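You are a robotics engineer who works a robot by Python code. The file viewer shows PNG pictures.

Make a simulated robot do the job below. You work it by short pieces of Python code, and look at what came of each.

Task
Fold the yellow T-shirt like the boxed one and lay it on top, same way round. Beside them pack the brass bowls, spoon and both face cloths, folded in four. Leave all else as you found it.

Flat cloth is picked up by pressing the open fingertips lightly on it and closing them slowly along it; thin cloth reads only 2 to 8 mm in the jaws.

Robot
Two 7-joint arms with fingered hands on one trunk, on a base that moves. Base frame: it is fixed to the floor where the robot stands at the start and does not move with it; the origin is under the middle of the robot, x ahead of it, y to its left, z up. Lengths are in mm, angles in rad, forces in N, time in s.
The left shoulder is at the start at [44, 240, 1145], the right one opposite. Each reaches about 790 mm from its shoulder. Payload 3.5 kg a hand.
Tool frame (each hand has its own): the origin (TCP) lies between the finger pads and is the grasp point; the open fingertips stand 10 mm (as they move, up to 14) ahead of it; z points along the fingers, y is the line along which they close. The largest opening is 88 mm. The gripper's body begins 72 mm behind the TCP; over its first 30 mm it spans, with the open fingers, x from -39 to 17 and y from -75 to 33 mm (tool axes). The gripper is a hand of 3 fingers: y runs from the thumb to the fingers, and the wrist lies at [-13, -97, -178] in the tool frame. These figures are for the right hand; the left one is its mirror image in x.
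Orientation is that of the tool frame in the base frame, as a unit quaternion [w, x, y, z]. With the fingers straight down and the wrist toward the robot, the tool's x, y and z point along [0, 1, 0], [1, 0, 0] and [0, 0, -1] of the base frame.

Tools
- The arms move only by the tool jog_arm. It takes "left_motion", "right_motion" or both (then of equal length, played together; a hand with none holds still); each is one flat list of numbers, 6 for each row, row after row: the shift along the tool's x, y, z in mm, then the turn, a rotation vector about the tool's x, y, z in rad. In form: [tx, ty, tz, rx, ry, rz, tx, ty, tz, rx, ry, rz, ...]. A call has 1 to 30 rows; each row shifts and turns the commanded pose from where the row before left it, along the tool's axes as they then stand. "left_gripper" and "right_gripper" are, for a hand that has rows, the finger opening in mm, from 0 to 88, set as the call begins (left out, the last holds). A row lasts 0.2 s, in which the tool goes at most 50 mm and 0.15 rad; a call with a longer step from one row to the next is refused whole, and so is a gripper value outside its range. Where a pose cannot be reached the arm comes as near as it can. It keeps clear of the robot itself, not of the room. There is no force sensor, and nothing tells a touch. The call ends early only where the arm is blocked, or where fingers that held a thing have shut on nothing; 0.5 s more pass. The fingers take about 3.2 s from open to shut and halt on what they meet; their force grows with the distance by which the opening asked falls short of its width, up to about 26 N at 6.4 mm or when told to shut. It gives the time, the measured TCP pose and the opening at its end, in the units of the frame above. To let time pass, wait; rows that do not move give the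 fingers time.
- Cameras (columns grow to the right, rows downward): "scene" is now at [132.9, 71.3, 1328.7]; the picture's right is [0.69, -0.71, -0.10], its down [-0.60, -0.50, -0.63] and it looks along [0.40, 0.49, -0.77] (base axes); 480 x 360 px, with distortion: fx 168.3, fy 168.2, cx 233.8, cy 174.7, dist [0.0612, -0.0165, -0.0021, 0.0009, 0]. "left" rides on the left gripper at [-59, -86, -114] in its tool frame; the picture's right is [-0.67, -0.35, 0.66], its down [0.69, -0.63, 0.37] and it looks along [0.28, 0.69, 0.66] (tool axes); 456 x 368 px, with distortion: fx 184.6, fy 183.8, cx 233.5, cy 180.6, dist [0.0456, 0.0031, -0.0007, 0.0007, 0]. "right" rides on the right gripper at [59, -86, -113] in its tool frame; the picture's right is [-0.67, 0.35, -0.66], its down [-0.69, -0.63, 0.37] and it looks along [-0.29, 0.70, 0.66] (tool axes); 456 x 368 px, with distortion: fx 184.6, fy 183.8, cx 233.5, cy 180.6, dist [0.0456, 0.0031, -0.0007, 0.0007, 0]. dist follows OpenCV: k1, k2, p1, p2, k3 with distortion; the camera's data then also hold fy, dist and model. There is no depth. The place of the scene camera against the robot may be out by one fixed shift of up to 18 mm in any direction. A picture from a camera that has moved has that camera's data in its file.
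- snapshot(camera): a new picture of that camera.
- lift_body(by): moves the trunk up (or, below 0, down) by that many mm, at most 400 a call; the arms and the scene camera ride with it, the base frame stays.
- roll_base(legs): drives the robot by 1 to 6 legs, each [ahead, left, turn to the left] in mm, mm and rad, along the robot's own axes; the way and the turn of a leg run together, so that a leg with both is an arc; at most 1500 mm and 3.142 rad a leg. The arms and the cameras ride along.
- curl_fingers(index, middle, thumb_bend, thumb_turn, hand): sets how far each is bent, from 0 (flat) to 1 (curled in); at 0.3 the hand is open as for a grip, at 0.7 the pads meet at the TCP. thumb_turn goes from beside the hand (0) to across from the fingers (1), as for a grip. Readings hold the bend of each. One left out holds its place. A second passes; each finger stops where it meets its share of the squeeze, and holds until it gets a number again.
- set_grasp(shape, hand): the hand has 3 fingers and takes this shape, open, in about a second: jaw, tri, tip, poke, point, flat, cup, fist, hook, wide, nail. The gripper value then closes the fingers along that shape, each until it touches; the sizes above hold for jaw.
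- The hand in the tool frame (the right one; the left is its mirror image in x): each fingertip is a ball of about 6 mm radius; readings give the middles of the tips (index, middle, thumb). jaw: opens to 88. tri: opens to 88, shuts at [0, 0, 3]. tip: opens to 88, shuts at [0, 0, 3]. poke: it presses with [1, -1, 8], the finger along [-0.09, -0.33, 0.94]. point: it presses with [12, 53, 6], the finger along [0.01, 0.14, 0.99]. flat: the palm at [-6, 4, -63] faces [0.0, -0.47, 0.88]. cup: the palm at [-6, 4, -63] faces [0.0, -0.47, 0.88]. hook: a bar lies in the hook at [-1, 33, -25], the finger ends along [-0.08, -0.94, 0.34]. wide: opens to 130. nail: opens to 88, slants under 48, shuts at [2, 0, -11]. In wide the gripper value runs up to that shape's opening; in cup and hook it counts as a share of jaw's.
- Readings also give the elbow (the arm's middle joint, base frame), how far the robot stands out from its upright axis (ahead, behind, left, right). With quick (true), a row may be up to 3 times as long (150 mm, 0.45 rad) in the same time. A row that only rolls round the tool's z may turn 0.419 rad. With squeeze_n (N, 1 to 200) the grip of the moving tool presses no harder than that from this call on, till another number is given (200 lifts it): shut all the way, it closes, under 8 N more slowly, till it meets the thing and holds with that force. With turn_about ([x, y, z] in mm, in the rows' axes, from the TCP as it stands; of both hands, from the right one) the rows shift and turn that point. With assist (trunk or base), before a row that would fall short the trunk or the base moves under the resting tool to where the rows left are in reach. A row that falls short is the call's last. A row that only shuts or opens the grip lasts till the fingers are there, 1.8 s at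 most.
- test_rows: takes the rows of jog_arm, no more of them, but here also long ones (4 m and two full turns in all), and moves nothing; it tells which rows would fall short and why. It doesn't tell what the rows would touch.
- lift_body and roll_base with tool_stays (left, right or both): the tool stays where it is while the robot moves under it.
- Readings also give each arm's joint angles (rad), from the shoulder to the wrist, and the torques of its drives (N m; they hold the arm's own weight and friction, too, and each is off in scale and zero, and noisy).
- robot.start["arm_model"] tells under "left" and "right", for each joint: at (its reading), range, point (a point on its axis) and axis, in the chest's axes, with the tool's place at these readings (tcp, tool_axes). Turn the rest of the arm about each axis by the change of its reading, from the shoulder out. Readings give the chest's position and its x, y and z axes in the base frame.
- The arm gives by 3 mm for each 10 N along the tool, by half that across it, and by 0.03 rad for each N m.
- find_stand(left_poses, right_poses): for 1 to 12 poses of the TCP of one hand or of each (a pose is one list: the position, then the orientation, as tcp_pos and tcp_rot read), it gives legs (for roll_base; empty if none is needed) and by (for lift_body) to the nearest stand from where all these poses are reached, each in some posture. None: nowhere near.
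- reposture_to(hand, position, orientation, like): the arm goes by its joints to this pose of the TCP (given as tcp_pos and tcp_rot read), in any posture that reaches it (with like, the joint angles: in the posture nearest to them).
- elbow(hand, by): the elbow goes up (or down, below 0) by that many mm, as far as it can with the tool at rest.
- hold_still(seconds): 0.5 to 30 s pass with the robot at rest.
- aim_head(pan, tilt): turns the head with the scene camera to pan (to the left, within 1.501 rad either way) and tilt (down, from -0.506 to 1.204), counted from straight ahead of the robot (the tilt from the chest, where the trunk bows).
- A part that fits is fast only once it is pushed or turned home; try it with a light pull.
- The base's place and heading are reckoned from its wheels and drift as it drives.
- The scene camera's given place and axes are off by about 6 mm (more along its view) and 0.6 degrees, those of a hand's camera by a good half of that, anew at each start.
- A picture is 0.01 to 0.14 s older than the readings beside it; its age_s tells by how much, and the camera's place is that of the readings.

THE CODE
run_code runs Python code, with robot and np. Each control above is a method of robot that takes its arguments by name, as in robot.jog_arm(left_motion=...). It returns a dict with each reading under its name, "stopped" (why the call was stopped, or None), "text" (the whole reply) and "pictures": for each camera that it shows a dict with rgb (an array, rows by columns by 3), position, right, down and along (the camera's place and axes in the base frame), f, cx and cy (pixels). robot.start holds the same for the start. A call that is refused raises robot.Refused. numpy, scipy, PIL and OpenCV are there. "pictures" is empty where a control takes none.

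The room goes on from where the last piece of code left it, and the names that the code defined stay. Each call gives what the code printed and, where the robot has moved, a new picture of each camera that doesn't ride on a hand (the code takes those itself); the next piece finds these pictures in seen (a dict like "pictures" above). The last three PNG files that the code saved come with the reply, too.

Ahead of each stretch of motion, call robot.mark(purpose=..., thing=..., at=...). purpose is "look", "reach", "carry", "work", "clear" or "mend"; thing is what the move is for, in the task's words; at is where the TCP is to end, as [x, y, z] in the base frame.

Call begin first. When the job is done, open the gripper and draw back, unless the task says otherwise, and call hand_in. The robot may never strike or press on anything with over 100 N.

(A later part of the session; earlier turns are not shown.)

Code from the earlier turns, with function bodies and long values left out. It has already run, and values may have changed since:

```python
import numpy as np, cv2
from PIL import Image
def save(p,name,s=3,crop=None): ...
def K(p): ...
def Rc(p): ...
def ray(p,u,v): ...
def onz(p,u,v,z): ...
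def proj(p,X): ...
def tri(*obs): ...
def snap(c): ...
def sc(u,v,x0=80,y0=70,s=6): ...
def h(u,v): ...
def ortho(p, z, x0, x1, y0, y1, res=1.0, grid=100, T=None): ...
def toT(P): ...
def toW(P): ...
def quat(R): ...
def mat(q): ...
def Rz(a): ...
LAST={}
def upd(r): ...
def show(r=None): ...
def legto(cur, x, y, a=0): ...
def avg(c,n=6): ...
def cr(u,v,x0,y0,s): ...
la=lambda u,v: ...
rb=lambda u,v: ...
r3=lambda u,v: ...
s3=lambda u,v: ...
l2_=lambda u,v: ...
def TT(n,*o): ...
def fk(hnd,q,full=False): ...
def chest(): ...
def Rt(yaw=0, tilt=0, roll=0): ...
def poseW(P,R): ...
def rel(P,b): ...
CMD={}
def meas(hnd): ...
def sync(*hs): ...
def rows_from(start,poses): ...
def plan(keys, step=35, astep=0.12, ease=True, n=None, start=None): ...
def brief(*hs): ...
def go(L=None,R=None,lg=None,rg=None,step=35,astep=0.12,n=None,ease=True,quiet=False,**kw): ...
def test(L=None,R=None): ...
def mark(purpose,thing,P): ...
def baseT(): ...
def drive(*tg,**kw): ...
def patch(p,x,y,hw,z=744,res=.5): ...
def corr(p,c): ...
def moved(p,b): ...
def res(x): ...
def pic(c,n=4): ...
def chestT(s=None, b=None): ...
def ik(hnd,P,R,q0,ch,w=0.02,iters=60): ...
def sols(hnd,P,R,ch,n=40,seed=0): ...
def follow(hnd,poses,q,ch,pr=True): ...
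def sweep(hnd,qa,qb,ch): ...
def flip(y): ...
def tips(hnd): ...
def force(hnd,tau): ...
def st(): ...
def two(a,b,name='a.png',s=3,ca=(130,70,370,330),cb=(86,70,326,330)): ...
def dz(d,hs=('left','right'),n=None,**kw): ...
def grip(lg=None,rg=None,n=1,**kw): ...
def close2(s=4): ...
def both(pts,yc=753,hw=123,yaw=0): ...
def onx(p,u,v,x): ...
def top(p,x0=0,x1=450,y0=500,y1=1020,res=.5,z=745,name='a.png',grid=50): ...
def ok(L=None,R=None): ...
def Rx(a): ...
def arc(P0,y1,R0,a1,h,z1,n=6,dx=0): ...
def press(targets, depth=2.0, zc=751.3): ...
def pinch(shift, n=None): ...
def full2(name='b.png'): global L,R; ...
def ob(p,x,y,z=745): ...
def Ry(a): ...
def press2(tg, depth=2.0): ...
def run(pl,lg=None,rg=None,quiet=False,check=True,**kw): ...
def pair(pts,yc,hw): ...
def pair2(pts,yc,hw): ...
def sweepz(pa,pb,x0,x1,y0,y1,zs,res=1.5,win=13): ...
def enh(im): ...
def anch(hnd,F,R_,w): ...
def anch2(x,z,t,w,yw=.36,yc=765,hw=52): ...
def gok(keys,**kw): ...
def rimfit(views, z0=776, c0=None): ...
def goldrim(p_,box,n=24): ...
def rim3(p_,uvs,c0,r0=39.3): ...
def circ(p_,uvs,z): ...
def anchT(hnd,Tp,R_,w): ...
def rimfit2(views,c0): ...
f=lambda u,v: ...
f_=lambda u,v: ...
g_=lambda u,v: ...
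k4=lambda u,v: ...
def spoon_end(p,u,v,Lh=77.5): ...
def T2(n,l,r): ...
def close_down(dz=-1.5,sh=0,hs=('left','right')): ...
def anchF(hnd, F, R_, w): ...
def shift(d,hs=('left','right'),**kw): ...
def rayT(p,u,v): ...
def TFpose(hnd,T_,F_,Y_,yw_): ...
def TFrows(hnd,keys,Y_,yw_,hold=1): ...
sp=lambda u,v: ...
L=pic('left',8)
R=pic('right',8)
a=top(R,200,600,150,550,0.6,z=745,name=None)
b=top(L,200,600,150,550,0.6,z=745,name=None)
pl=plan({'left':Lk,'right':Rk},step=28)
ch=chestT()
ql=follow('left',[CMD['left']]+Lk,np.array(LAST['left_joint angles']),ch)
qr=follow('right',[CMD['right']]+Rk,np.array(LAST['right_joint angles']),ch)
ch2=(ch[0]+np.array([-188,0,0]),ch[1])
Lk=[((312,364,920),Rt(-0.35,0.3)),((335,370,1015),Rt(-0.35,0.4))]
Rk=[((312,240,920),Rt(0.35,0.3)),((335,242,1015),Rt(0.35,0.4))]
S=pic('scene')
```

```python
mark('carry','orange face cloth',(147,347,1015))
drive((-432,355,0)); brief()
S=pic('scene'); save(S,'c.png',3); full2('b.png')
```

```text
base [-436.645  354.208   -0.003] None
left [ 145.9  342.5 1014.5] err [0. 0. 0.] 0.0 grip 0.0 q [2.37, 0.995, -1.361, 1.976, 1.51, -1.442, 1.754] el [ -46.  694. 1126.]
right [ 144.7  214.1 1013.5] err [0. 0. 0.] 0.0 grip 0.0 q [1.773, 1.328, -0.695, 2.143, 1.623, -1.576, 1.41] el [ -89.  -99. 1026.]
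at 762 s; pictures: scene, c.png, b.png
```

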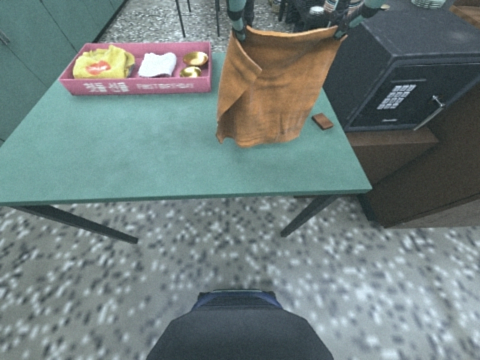

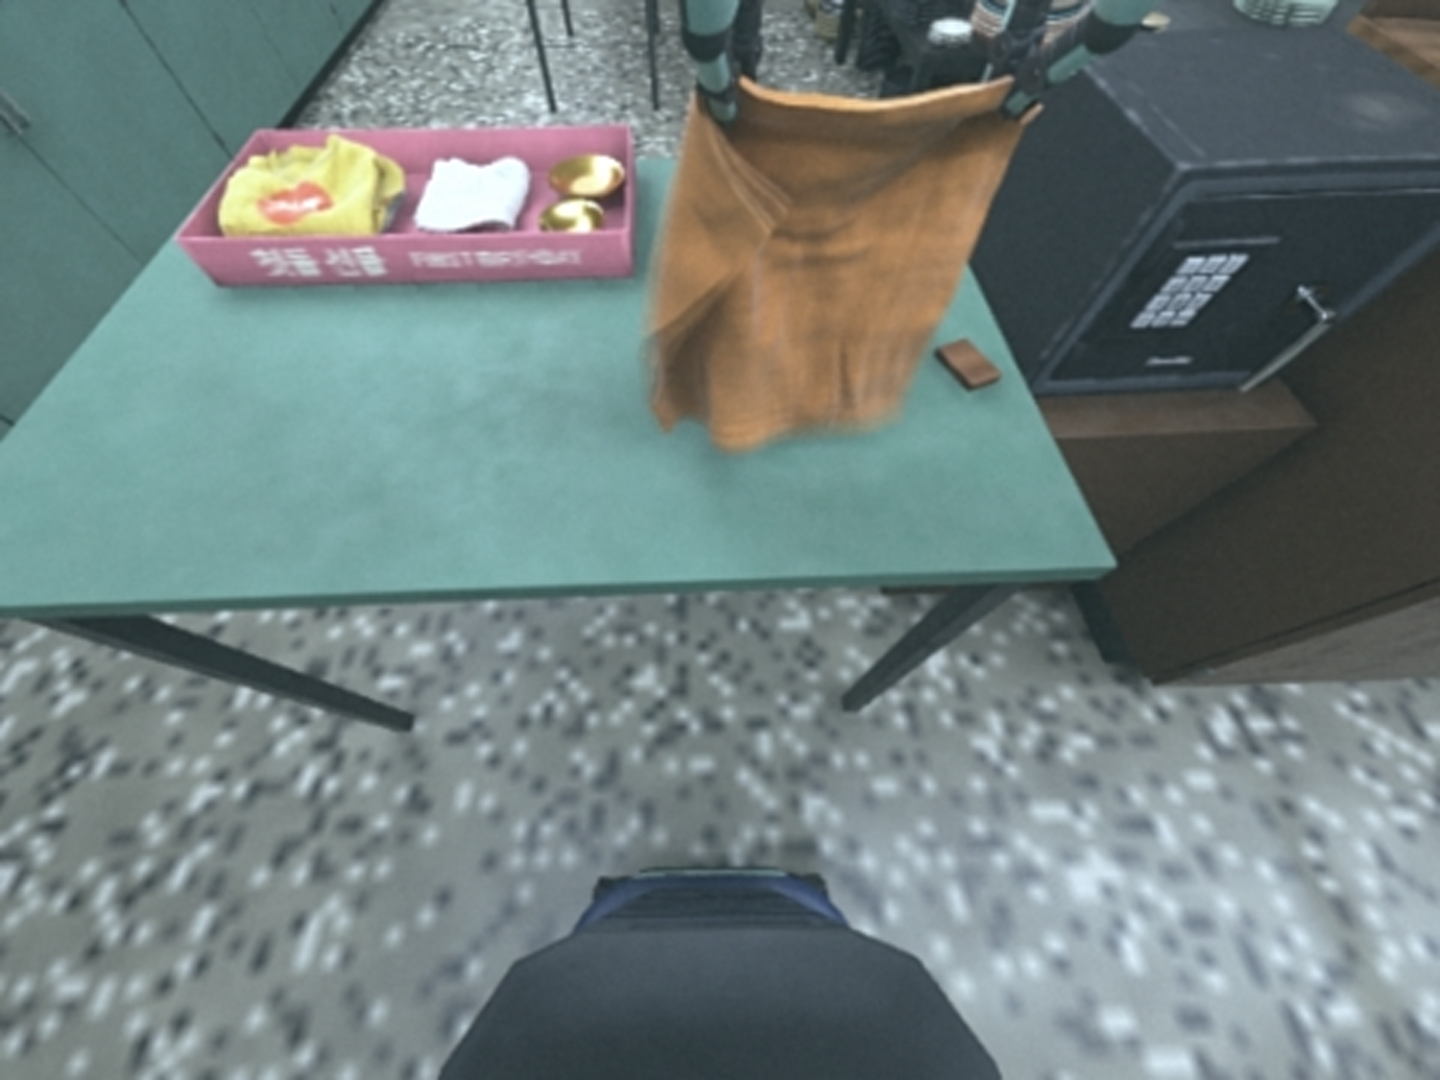

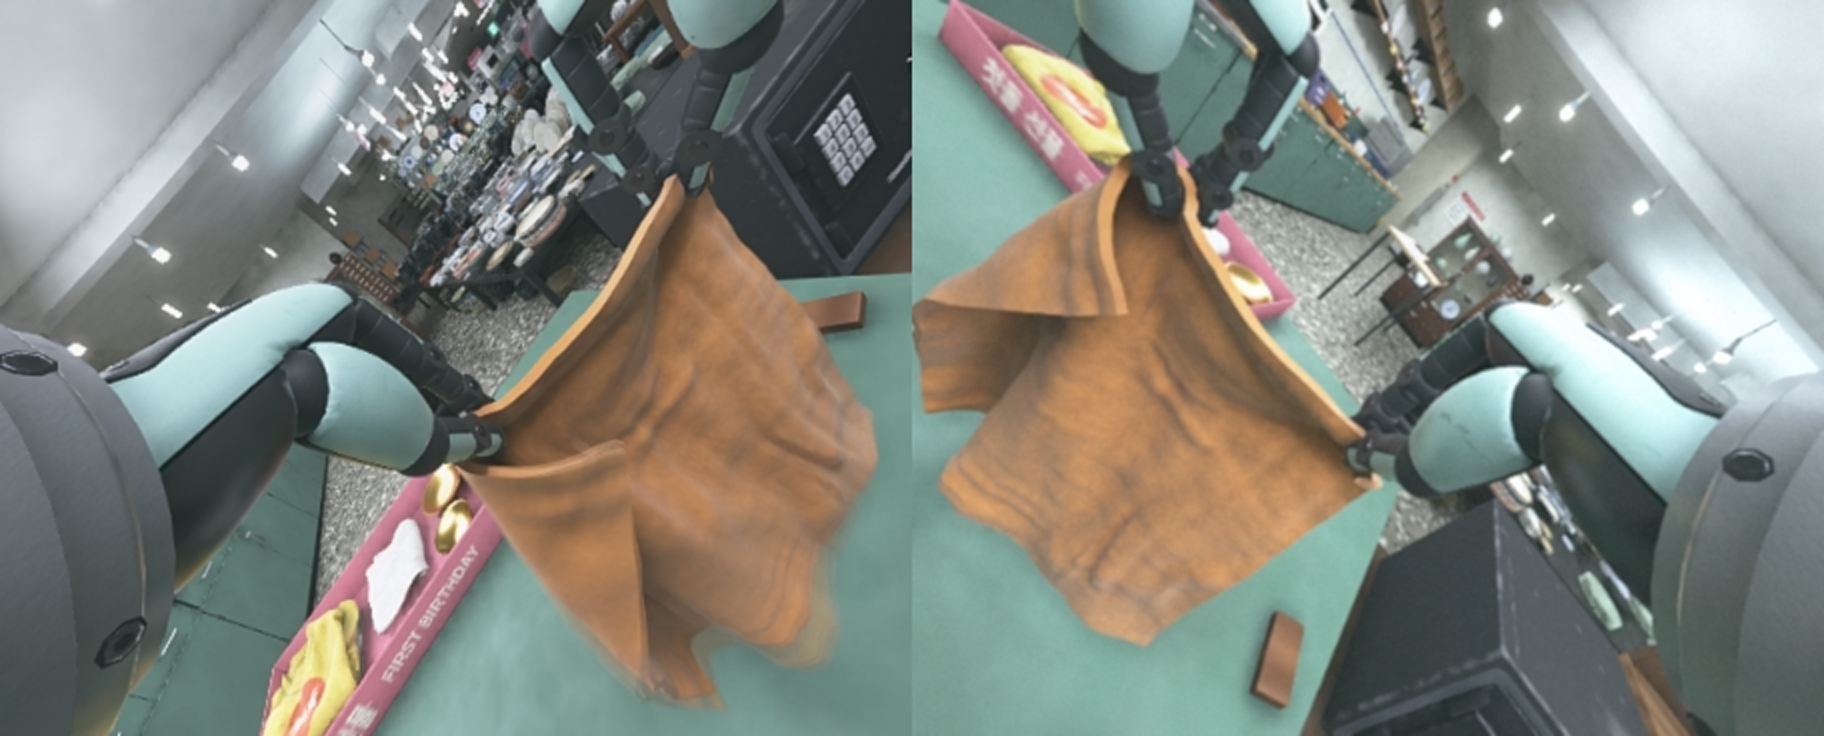

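```python
full2('b.png')
T2('C',(876,450),(1145,645)); T2('A',(622,445),(1127,313)); T2('mid',(795,648),(945,490)); T2('D',(718,705),(920,410))
ch=chestT()
for hnd,s,Yh in (('left',-1,362),('right',1,232)):
    follow(hnd,[CMD[hnd],((70,Yh,1012),Rt(s*.35,.3)),((95,Yh,960),Rt(s*.35,.2)),((190,Yh,860),Rt(s*.35,.0)),((270,Yh,790),Rt(s*.35,-.1)),((305,Yh,760),Rt(s*.35,-.15))],np.array(LAST[hnd+'_joint angles']),ch)
```

```text
C [195.9 170.4 698.7] [9.1, 9.1]
A [123.3 310.6 969. ] [2.8, 2.8]
mid [139.6 334.9 759.9] [2.8, 2.8]
D [153.7 392.9 758.6] [2.6, 2.6]
  left [ 146.  342. 1014.] [ 2.36  1.   -1.36  1.98  1.5  -1.43  1.75] 0.0 0.0 [ -42.  694. 1124.]
  left [  70  362 1012] [ 2.48  1.09 -1.36  2.18  1.74 -1.56  1.9 ] 0.0 0.0 [ -68.  711. 1150.]
  left [ 95 362 960] [ 2.36  1.04 -1.41  2.12  1.68 -1.5   1.83] 0.2 0.0 [ -47.  705. 1124.]
  left [190 362 860] [ 2.12  0.87 -1.46  1.71  1.64 -1.33  1.46] 0.0 0.0 [  -5.  673. 1055.]
  left [270 362 790] [ 1.98  0.65 -1.45  1.2   1.69 -1.23  1.07] 0.0 0.0 [  16.  620. 1000.]
  left [305 362 760] [ 1.93  0.47 -1.41  0.83  1.77 -1.22  0.82] 0.0 0.0 [ 19. 574. 972.]
  right [ 145.  214. 1014.] [ 1.77  1.32 -0.7   2.14  1.61 -1.58  1.41] 0.0 0.0 [ -84. -100. 1023.]
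  right [  70  232 1012] [ 1.93  1.35 -0.75  2.31  1.86 -1.75  1.65] 0.0 0.0 [ -92.  -98. 1055.]
  right [ 95 232 960] [ 1.82  1.3  -0.81  2.26  1.78 -1.71  1.59] 0.2 0.0 [ -78.  -93. 1028.]
  right [190 232 860] [ 1.67  1.06 -0.91  1.84  1.64 -1.62  1.27] 0.0 0.0 [-37. -54. 967.]
  right [270 232 790] [ 1.64  0.83 -0.95  1.36  1.57 -1.5   0.94] 0.0 0.0 [ -9.   2. 932.]
  right [305 232 760] [ 1.67  0.69 -0.95  1.06  1.56 -1.45  0.75] 0.0 0.0 [  3.  42. 923.]
at 762 s; pictures: b.png
```

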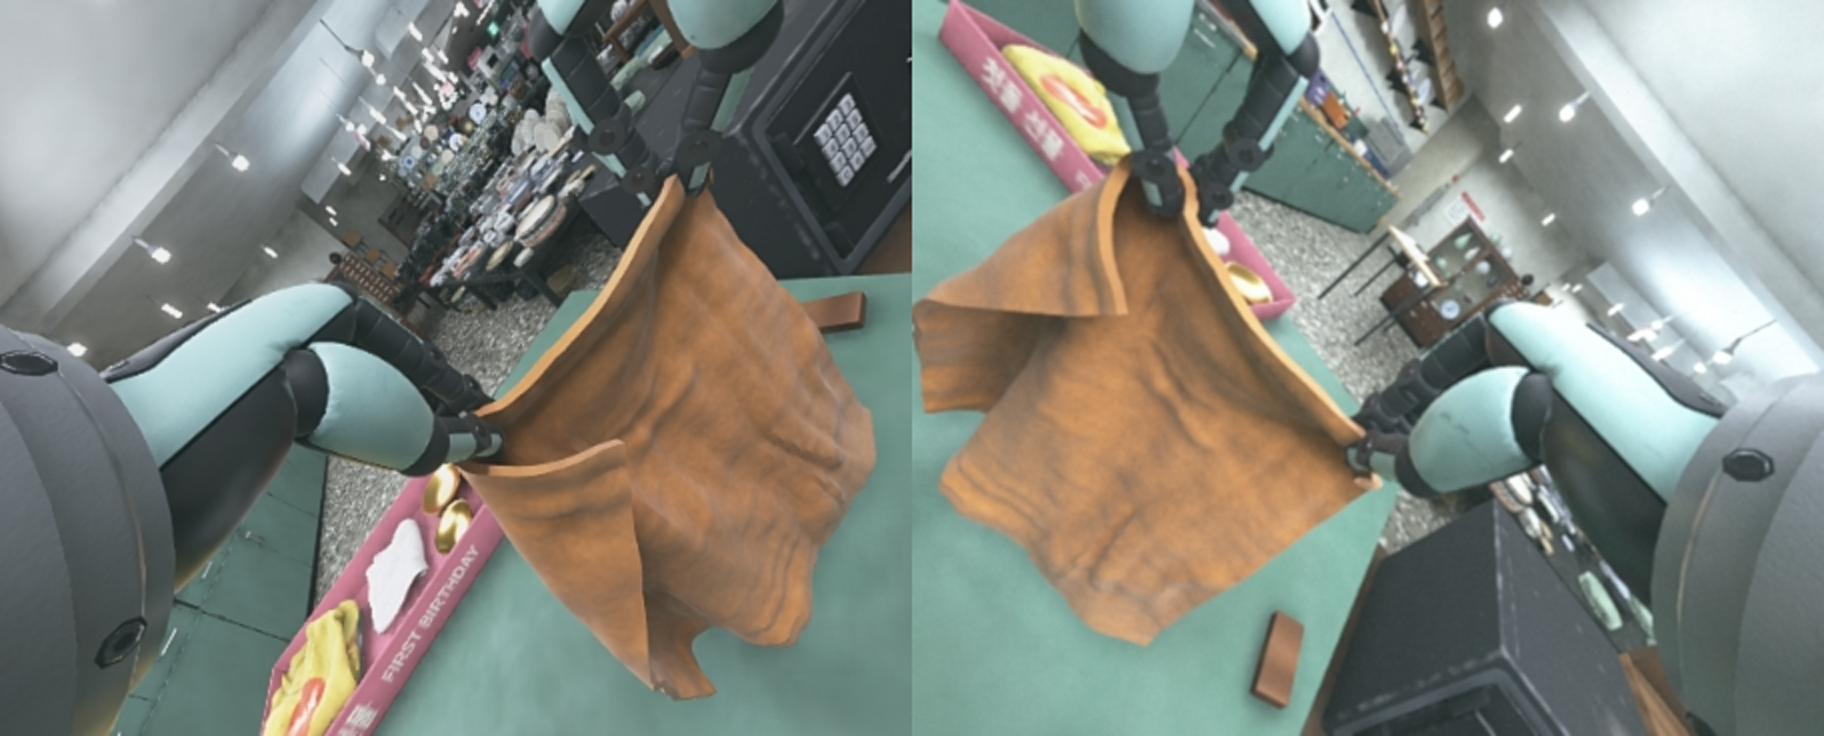

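```python
pts=[(52,1010,.3,22),(84,982,.22,18),(175,890,.05,8),(262,800,-.1,2),(304,766,-.15,0)]
Lk=[((a,370+dy,z),Rt(-.35,p)) for a,z,p,dy in pts]; Rk=[((a,240+dy,z),Rt(.35,p)) for a,z,p,dy in pts]
mark('work','orange face cloth',Lk[-1][0])
go(Lk,Rk,step=22,quiet=True); brief(); full2('b.png')
S=pic('scene'); top(S,0,450,130,580,0.5,z=745,name='a.png')
```

```text
left [303.4 369.8 766.4] err [-0.6 -0.2  0.4] 0.006 grip 0.0 q [1.943, 0.522, -1.405, 0.902, 1.763, -1.237, 0.86] el [ 16. 590. 979.]
right [303.7 240.1 766.5] err [-0.3  0.1  0.5] 0.002 grip 0.0 q [1.684, 0.703, -0.967, 1.091, 1.574, -1.464, 0.789] el [  2.  44. 931.]
at 768 s; pictures: scene, b.png, a.png
```

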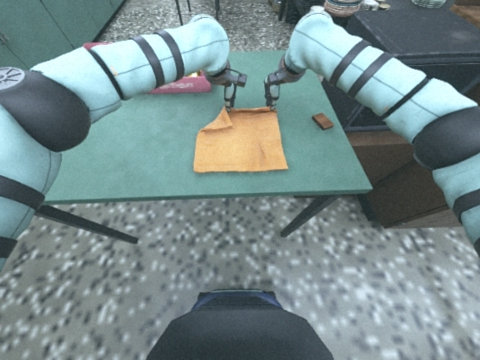

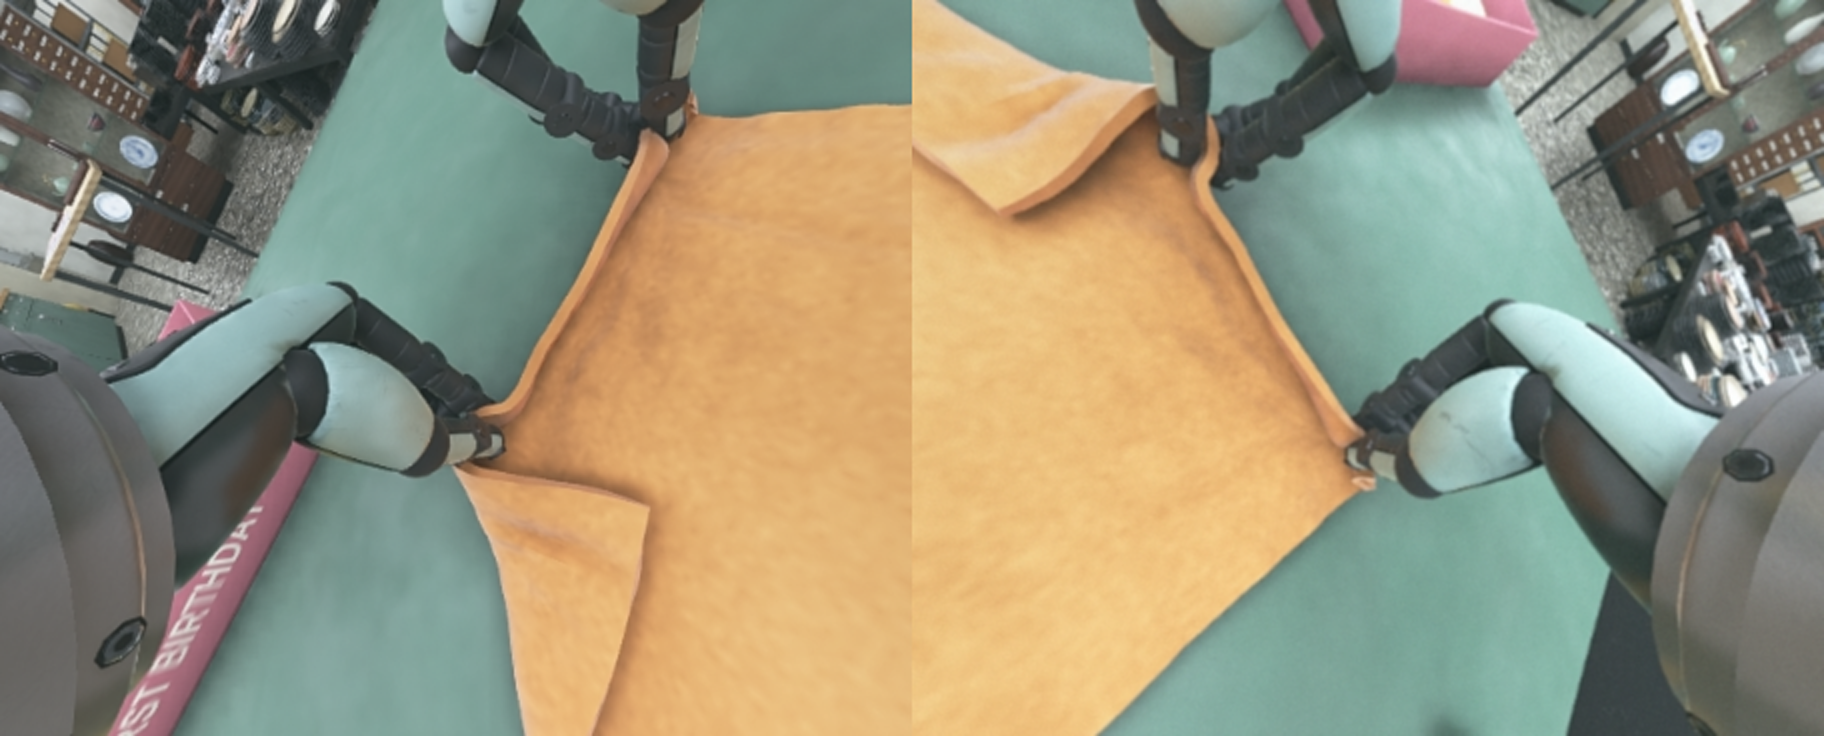

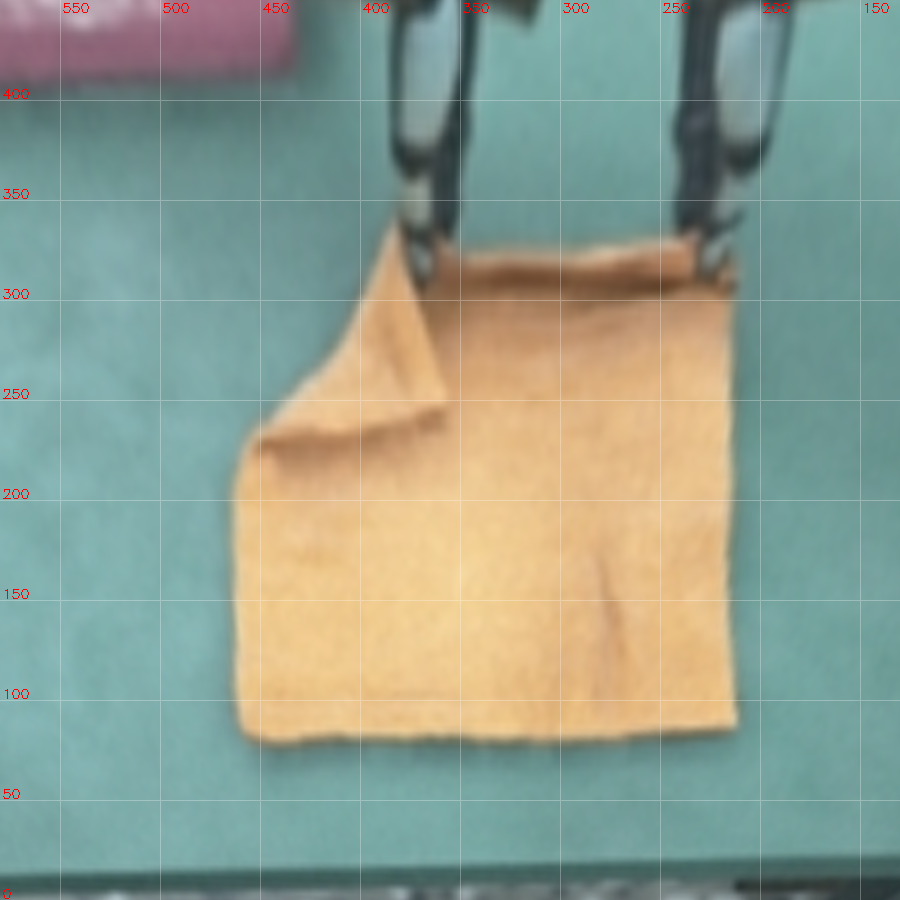

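```python
print(tips('left').round(1))
T0=tips('left')[2]
rows=[]
n=10
for i in range(1,n+1):
    f=i/n; w=min(54,27.5*0.2*i); Tp=T0+(np.array([299,372,754.5])-T0)*min(1,f*2.5)
    rows.append(anchT('left',Tp,Rt(-.35,-.15+.45*f),w))
for f in np.linspace(0,1,9)[1:]:
    Tp=np.array([299,372,754.5])+(np.array([314,450,754.5])-[299,372,754.5])*f
    rows.append(anchT('left',Tp,Rt(-.35,.3),54))
mark('work','orange face cloth',rows[-1][0])
run({'left':rows},lg=54,quiet=True); st(); full2('b.png')
S=pic('scene'); top(S,0,450,130,580,0.5,z=745,name='a.png')
```

```text
[[304.7 362.9 761.3]
 [307.  378.8 762.9]
 [295.  372.2 765.1]]
left [342.9 439.3 767.3] err [-0.3 -0.1  0.6] g 53.2 tipz [774.1 773.8 754.8] tau [16.26, 4.64, 5.74, -0.31, -0.22, 0.22] bend [0.45, 0.46, 0.47, 0.99]
right [303.6 240.3 766.5] err [-0.4  0.3  0.5] g 0.0 tipz [764.3 762.2 766. ] tau [14.43, 5.35, 3.97, 1.52, -0.13, 0.12] bend [0.71, 0.71, 0.69, 1.0]
at 772 s; pictures: scene, b.png, a.png
```

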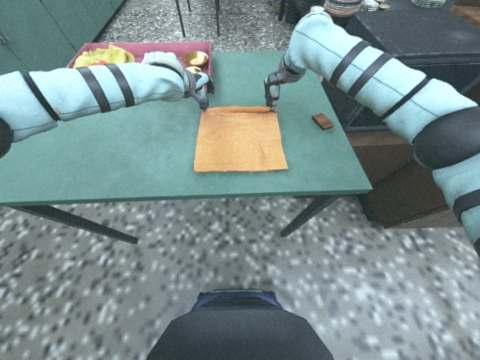

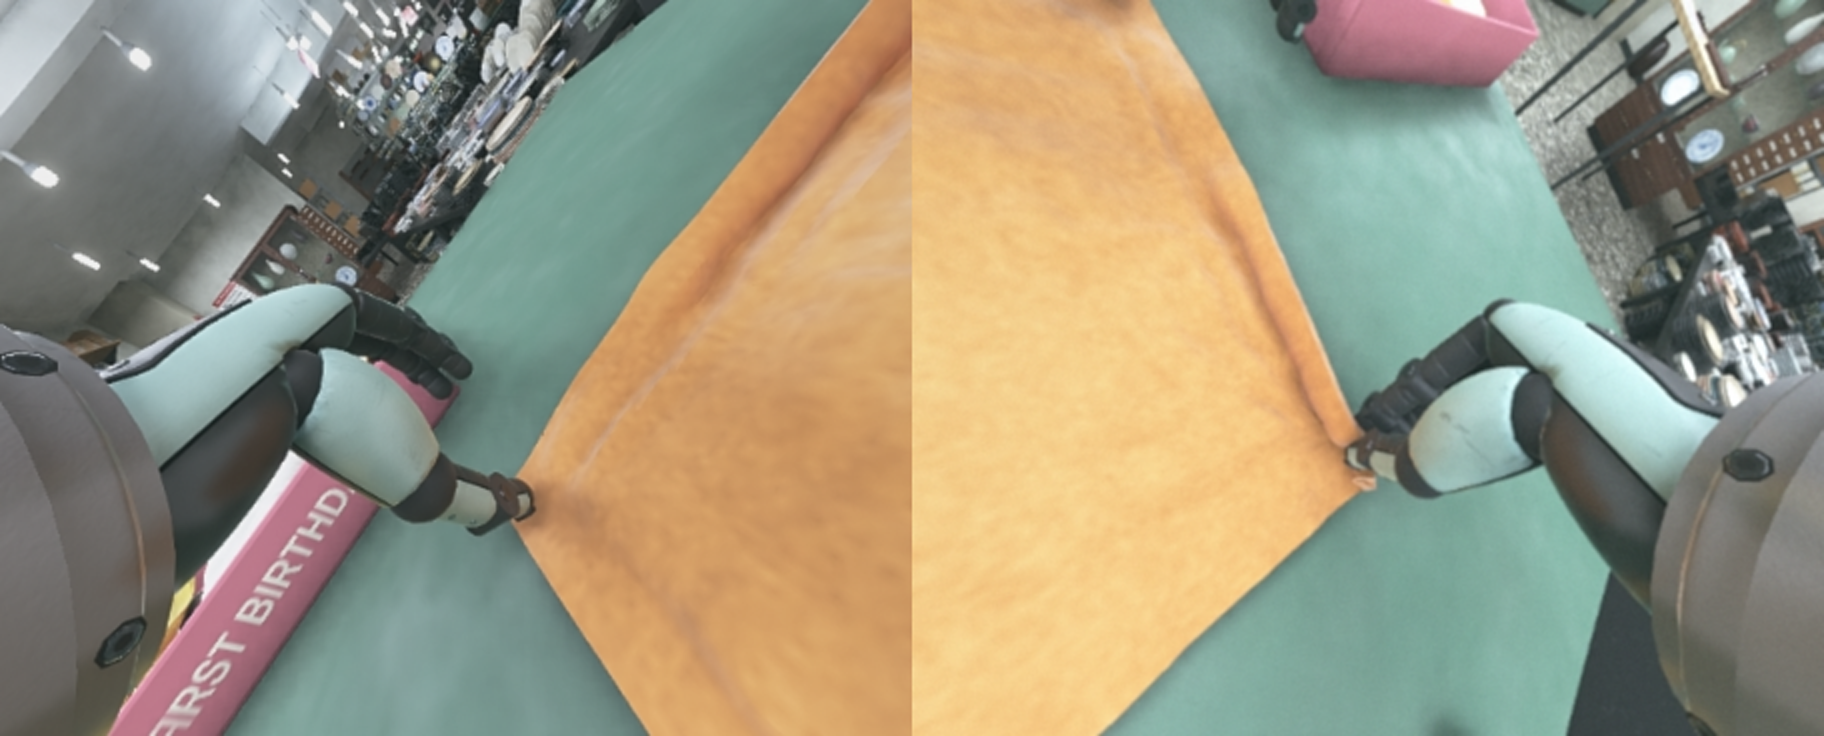

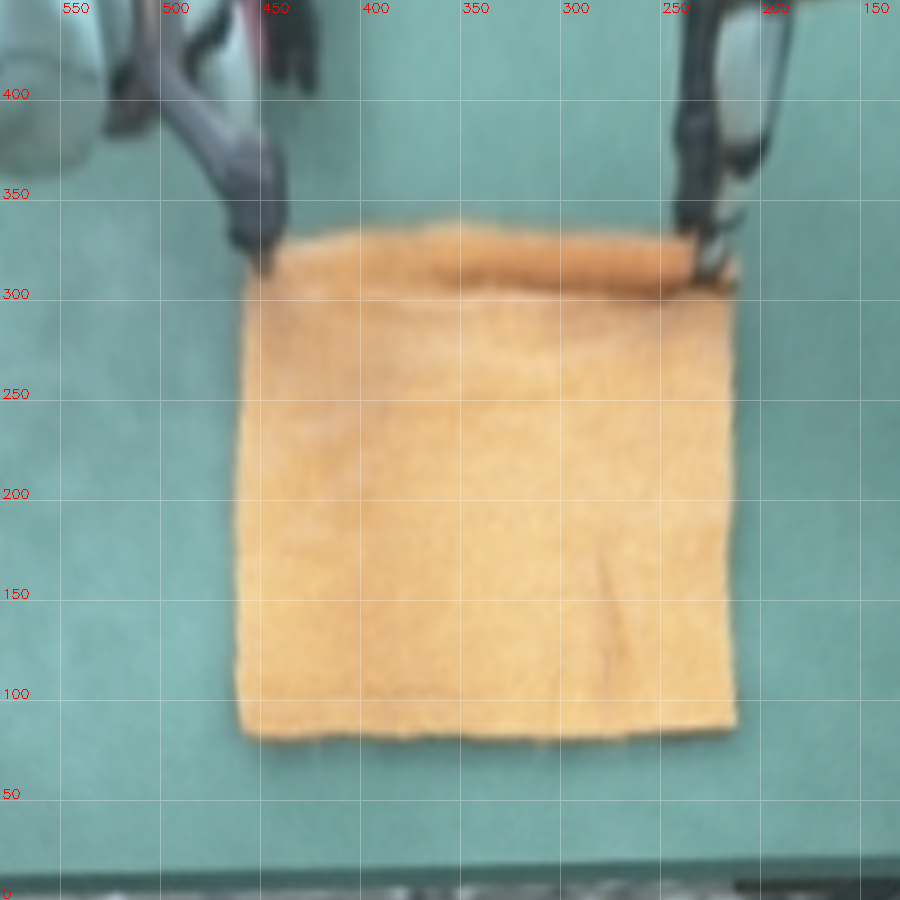

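```python
T0=tips('right')[2]; rows=[]; n=10
for i in range(1,n+1):
    f=i/n; w=min(54,27.5*0.2*i); Tp=T0+(np.array([303,235,754.5])-T0)*min(1,f*2.5)
    rows.append(anchT('right',Tp,Rt(.35,-.15+.45*f),w))
mark('clear','orange face cloth',rows[-1][0])
run({'right':rows},rg=54,quiet=True)
Pl,Pr=CMD['left'][0],CMD['right'][0]
mark('reach','orange face cloth',(88,438,768))
Lk=[(Pl+[-6,0,30],Rt(-.35,.3)),((190,438,815),Rt(-.35,.2)),((90,438,790),Rt(-.35,.13)),((88,438,768),Rt(-.35,.13))]
Rk=[(Pr+[-6,0,30],Rt(.35,.3)),((190,238,815),Rt(.35,.2)),((92,236,790),Rt(.35,.13)),((91,236,768),Rt(.35,.13))]
go(Lk,Rk,lg=42,rg=42,step=30,quiet=True); brief(); full2('b.png')
S=pic('scene'); top(S,0,450,130,580,0.5,z=745,name='a.png')
a=top(L,20,370,180,500,0.5,z=746,name=None,grid=25); b=top(R,20,370,180,500,0.5,z=746,name=None,grid=25)
Image.fromarray(np.hstack([a,b])).save('c.png')
```

```text
left [ 88.2 438.  768.2] err [0.2 0.  0.2] 0.002 grip 41.6 q [1.876, 1.157, -1.543, 2.337, 1.089, -1.367, 1.918] el [ -46.  767. 1011.]
right [ 90.3 235.6 768.9] err [-0.7 -0.4  0.9] 0.004 grip 41.2 q [1.311, 1.162, -0.908, 2.354, 1.185, -1.569, 1.607] el [-87. -97. 910.]
at 778 s; pictures: scene, b.png, a.png, c.png
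```

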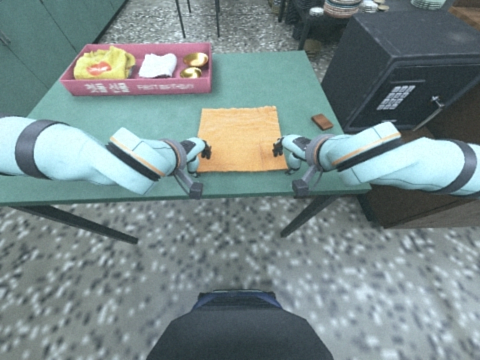

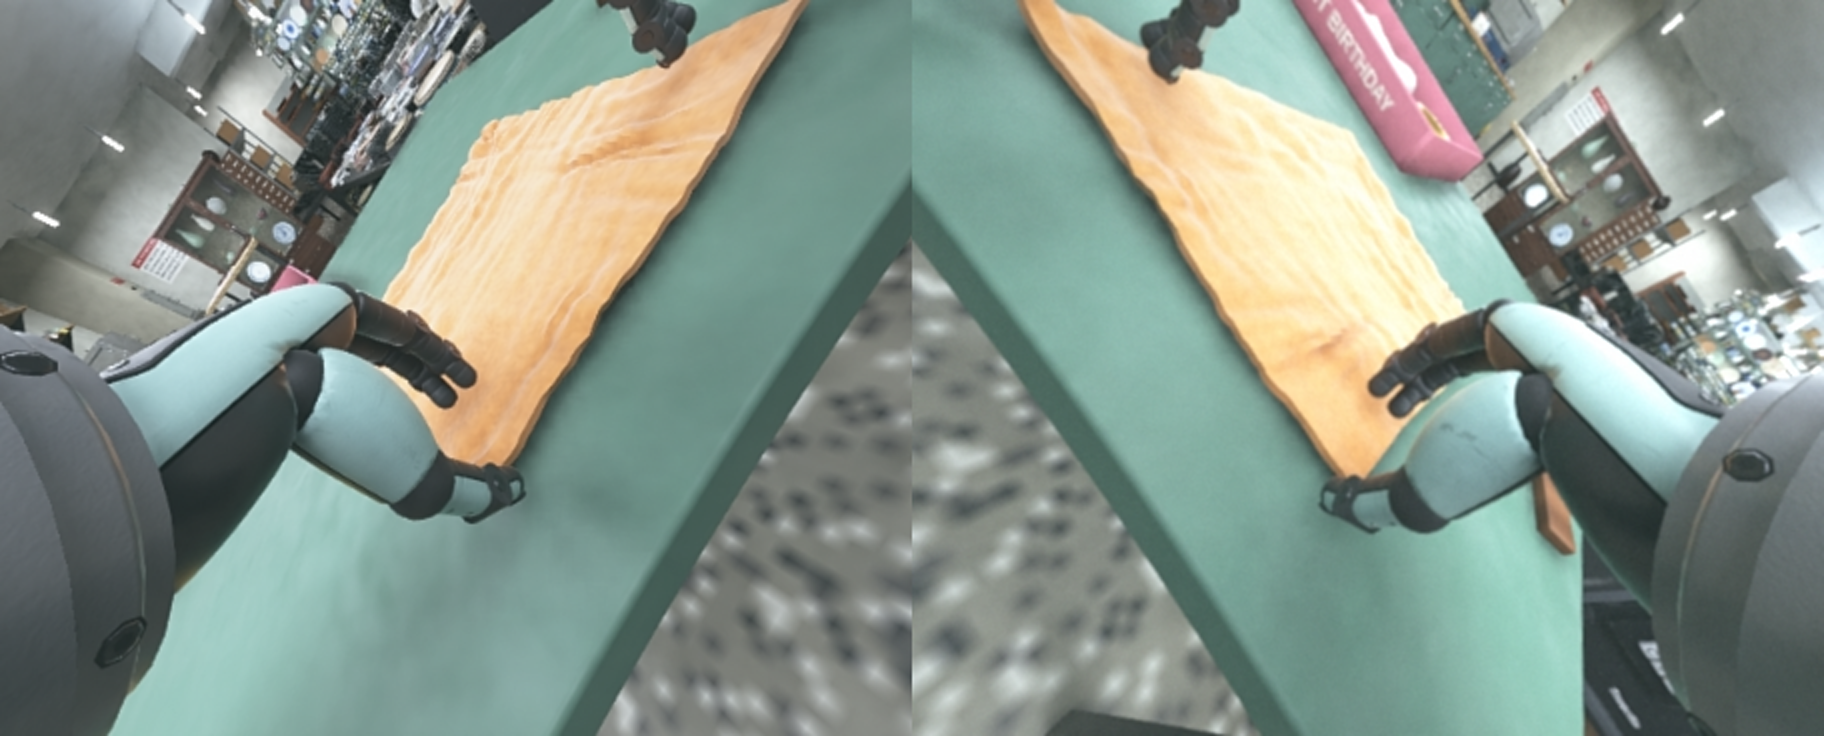

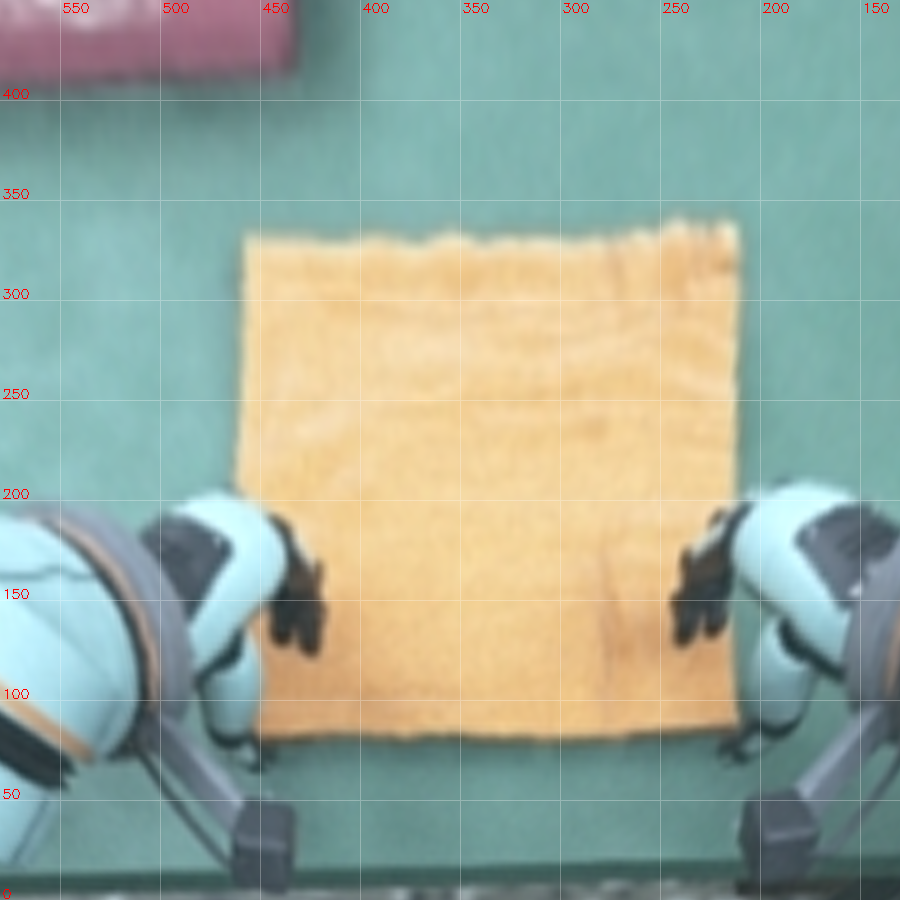

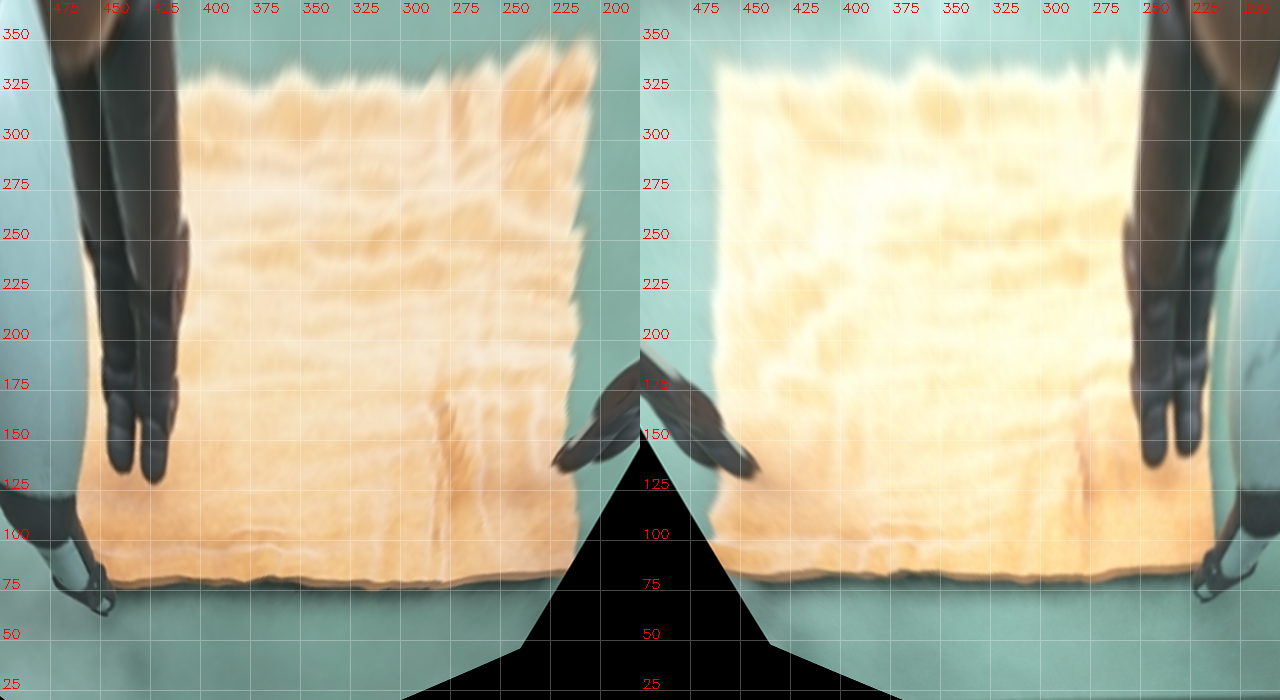

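```python
press2({'left':(89,435,Rt(-.35,.13)),'right':(93,239,Rt(.35,.13))},2.5); st()
close_down(dz=-2,sh=-16); st()
mark('work','orange face cloth',(95,440,785))
Pl,Pr=CMD['left'][0],CMD['right'][0]; print(Pl,Pr)
go([(Pl+[8,0,35],Rt(-.35,.13))],[(Pr+[8,0,35],Rt(.35,.13))],step=14,quiet=True); brief(); full2('b.png')
S=pic('scene'); top(S,0,450,130,580,0.5,z=745,name='a.png')
```

```text
left [ 87.7 434.5 753.8] err [-1.1 -0.5  2.7] g 41.8 tipz [753.5 754.6 748.5] tau [9.12, 3.16, 3.0, 0.44, 0.17, 0.18] bend [0.51, 0.51, 0.5, 1.0]
right [ 92.5 238.7 753.6] err [-1.2 -0.7  3. ] g 41.2 tipz [753.6 754.1 748. ] tau [7.15, 4.56, 2.26, 0.82, 0.1, 0.01] bend [0.51, 0.51, 0.53, 1.0]
left [ 72.4 439.  752.3] err [-1.6 -1.4  3.2] g 0.0 tipz [750.5 750.6 748. ] tau [8.67, 3.71, 2.2, -0.21, 0.27, -0.3] bend [0.71, 0.7, 0.7, 1.0]
right [ 77.2 234.  752.3] err [-1.6  0.   3.7] g 0.0 tipz [750.4 749.4 748.4] tau [6.42, 5.44, 1.89, 0.33, 0.1, -0.26] bend [0.72, 0.7, 0.7, 1.0]
[ 73.9466 440.3972 749.118 ] [ 78.7578 233.9559 748.5891]
left [ 82.2 439.9 785. ] err [ 0.3 -0.5  0.9] 0.003 grip 0.0 q [1.932, 1.185, -1.536, 2.372, 1.154, -1.381, 1.922] el [ -50.  770. 1024.]
right [ 86.5 234.4 784.3] err [-0.3  0.5  0.7] 0.004 grip 0.0 q [1.347, 1.183, -0.883, 2.379, 1.253, -1.602, 1.627] el [-86. -98. 919.]
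at 784 s; pictures: scene, b.png, a.png
```

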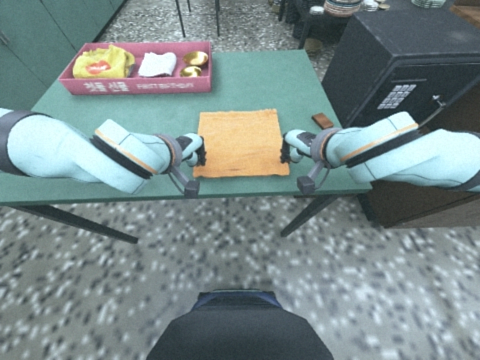

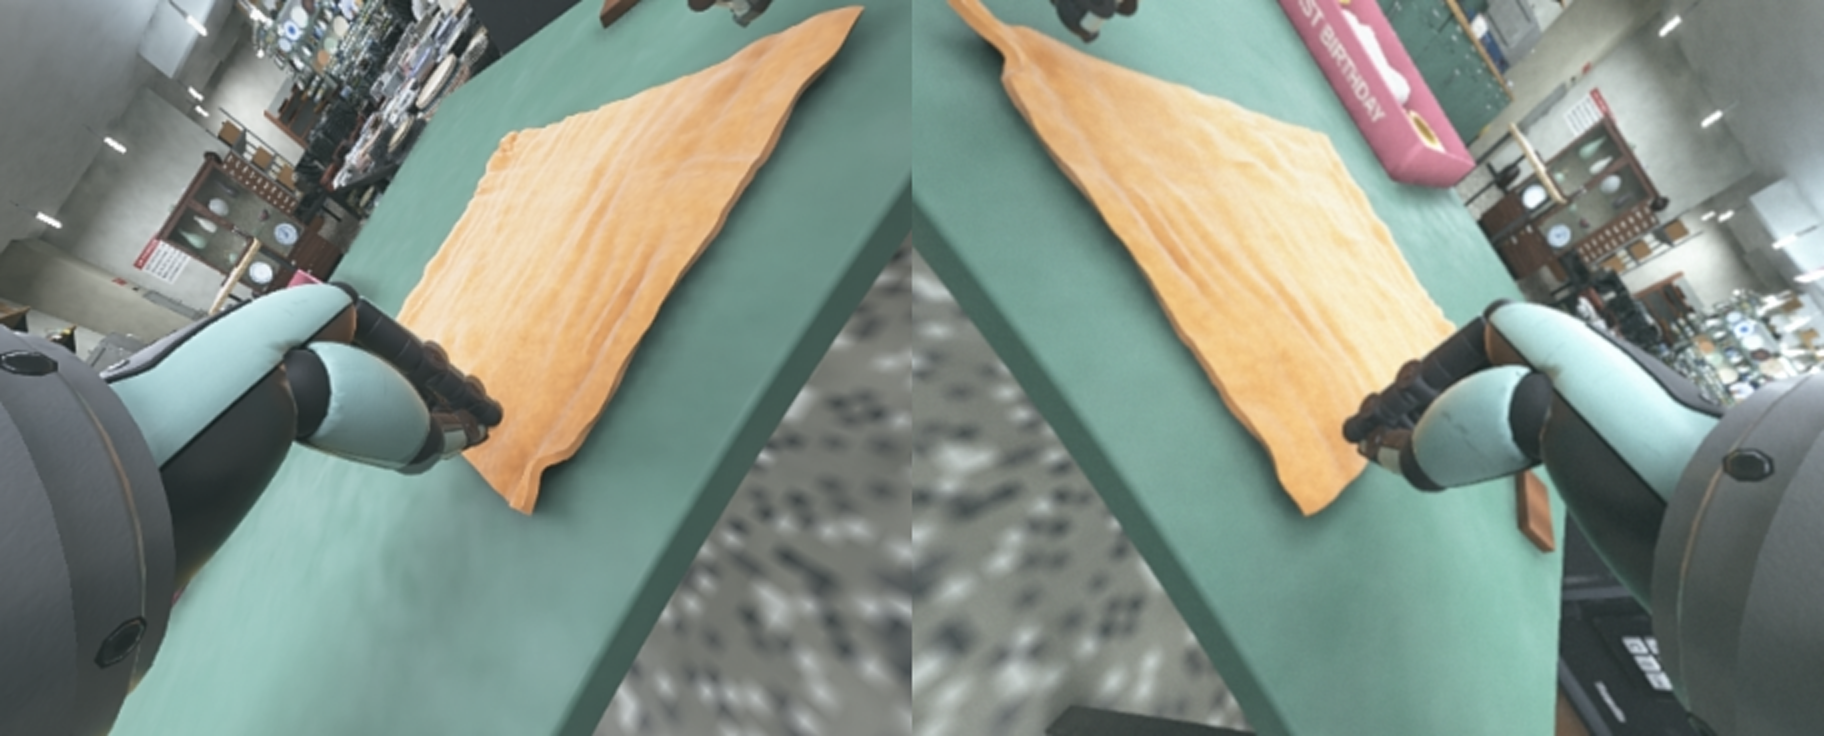

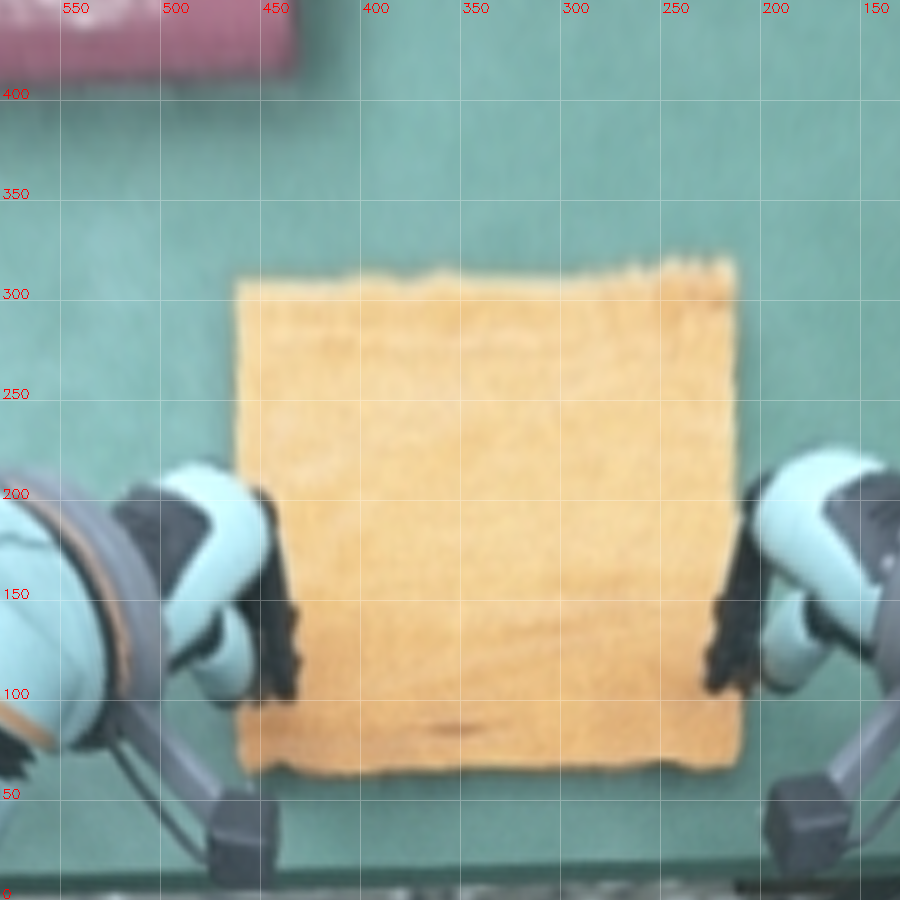

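```python
import linecache
L=pic('left',6);R=pic('right',6)
a=top(L,30,150,380,500,0.17,z=746,name=None,grid=10); b=top(R,30,150,180,300,0.17,z=746,name=None,grid=10)
Image.fromarray(np.hstack([a,b])).save('c.png')
two(L,R,'a.png',s=6,ca=(200,160,340,290),cb=(116,160,256,290))
```

```text
at 784 s; pictures: c.png, a.png
```

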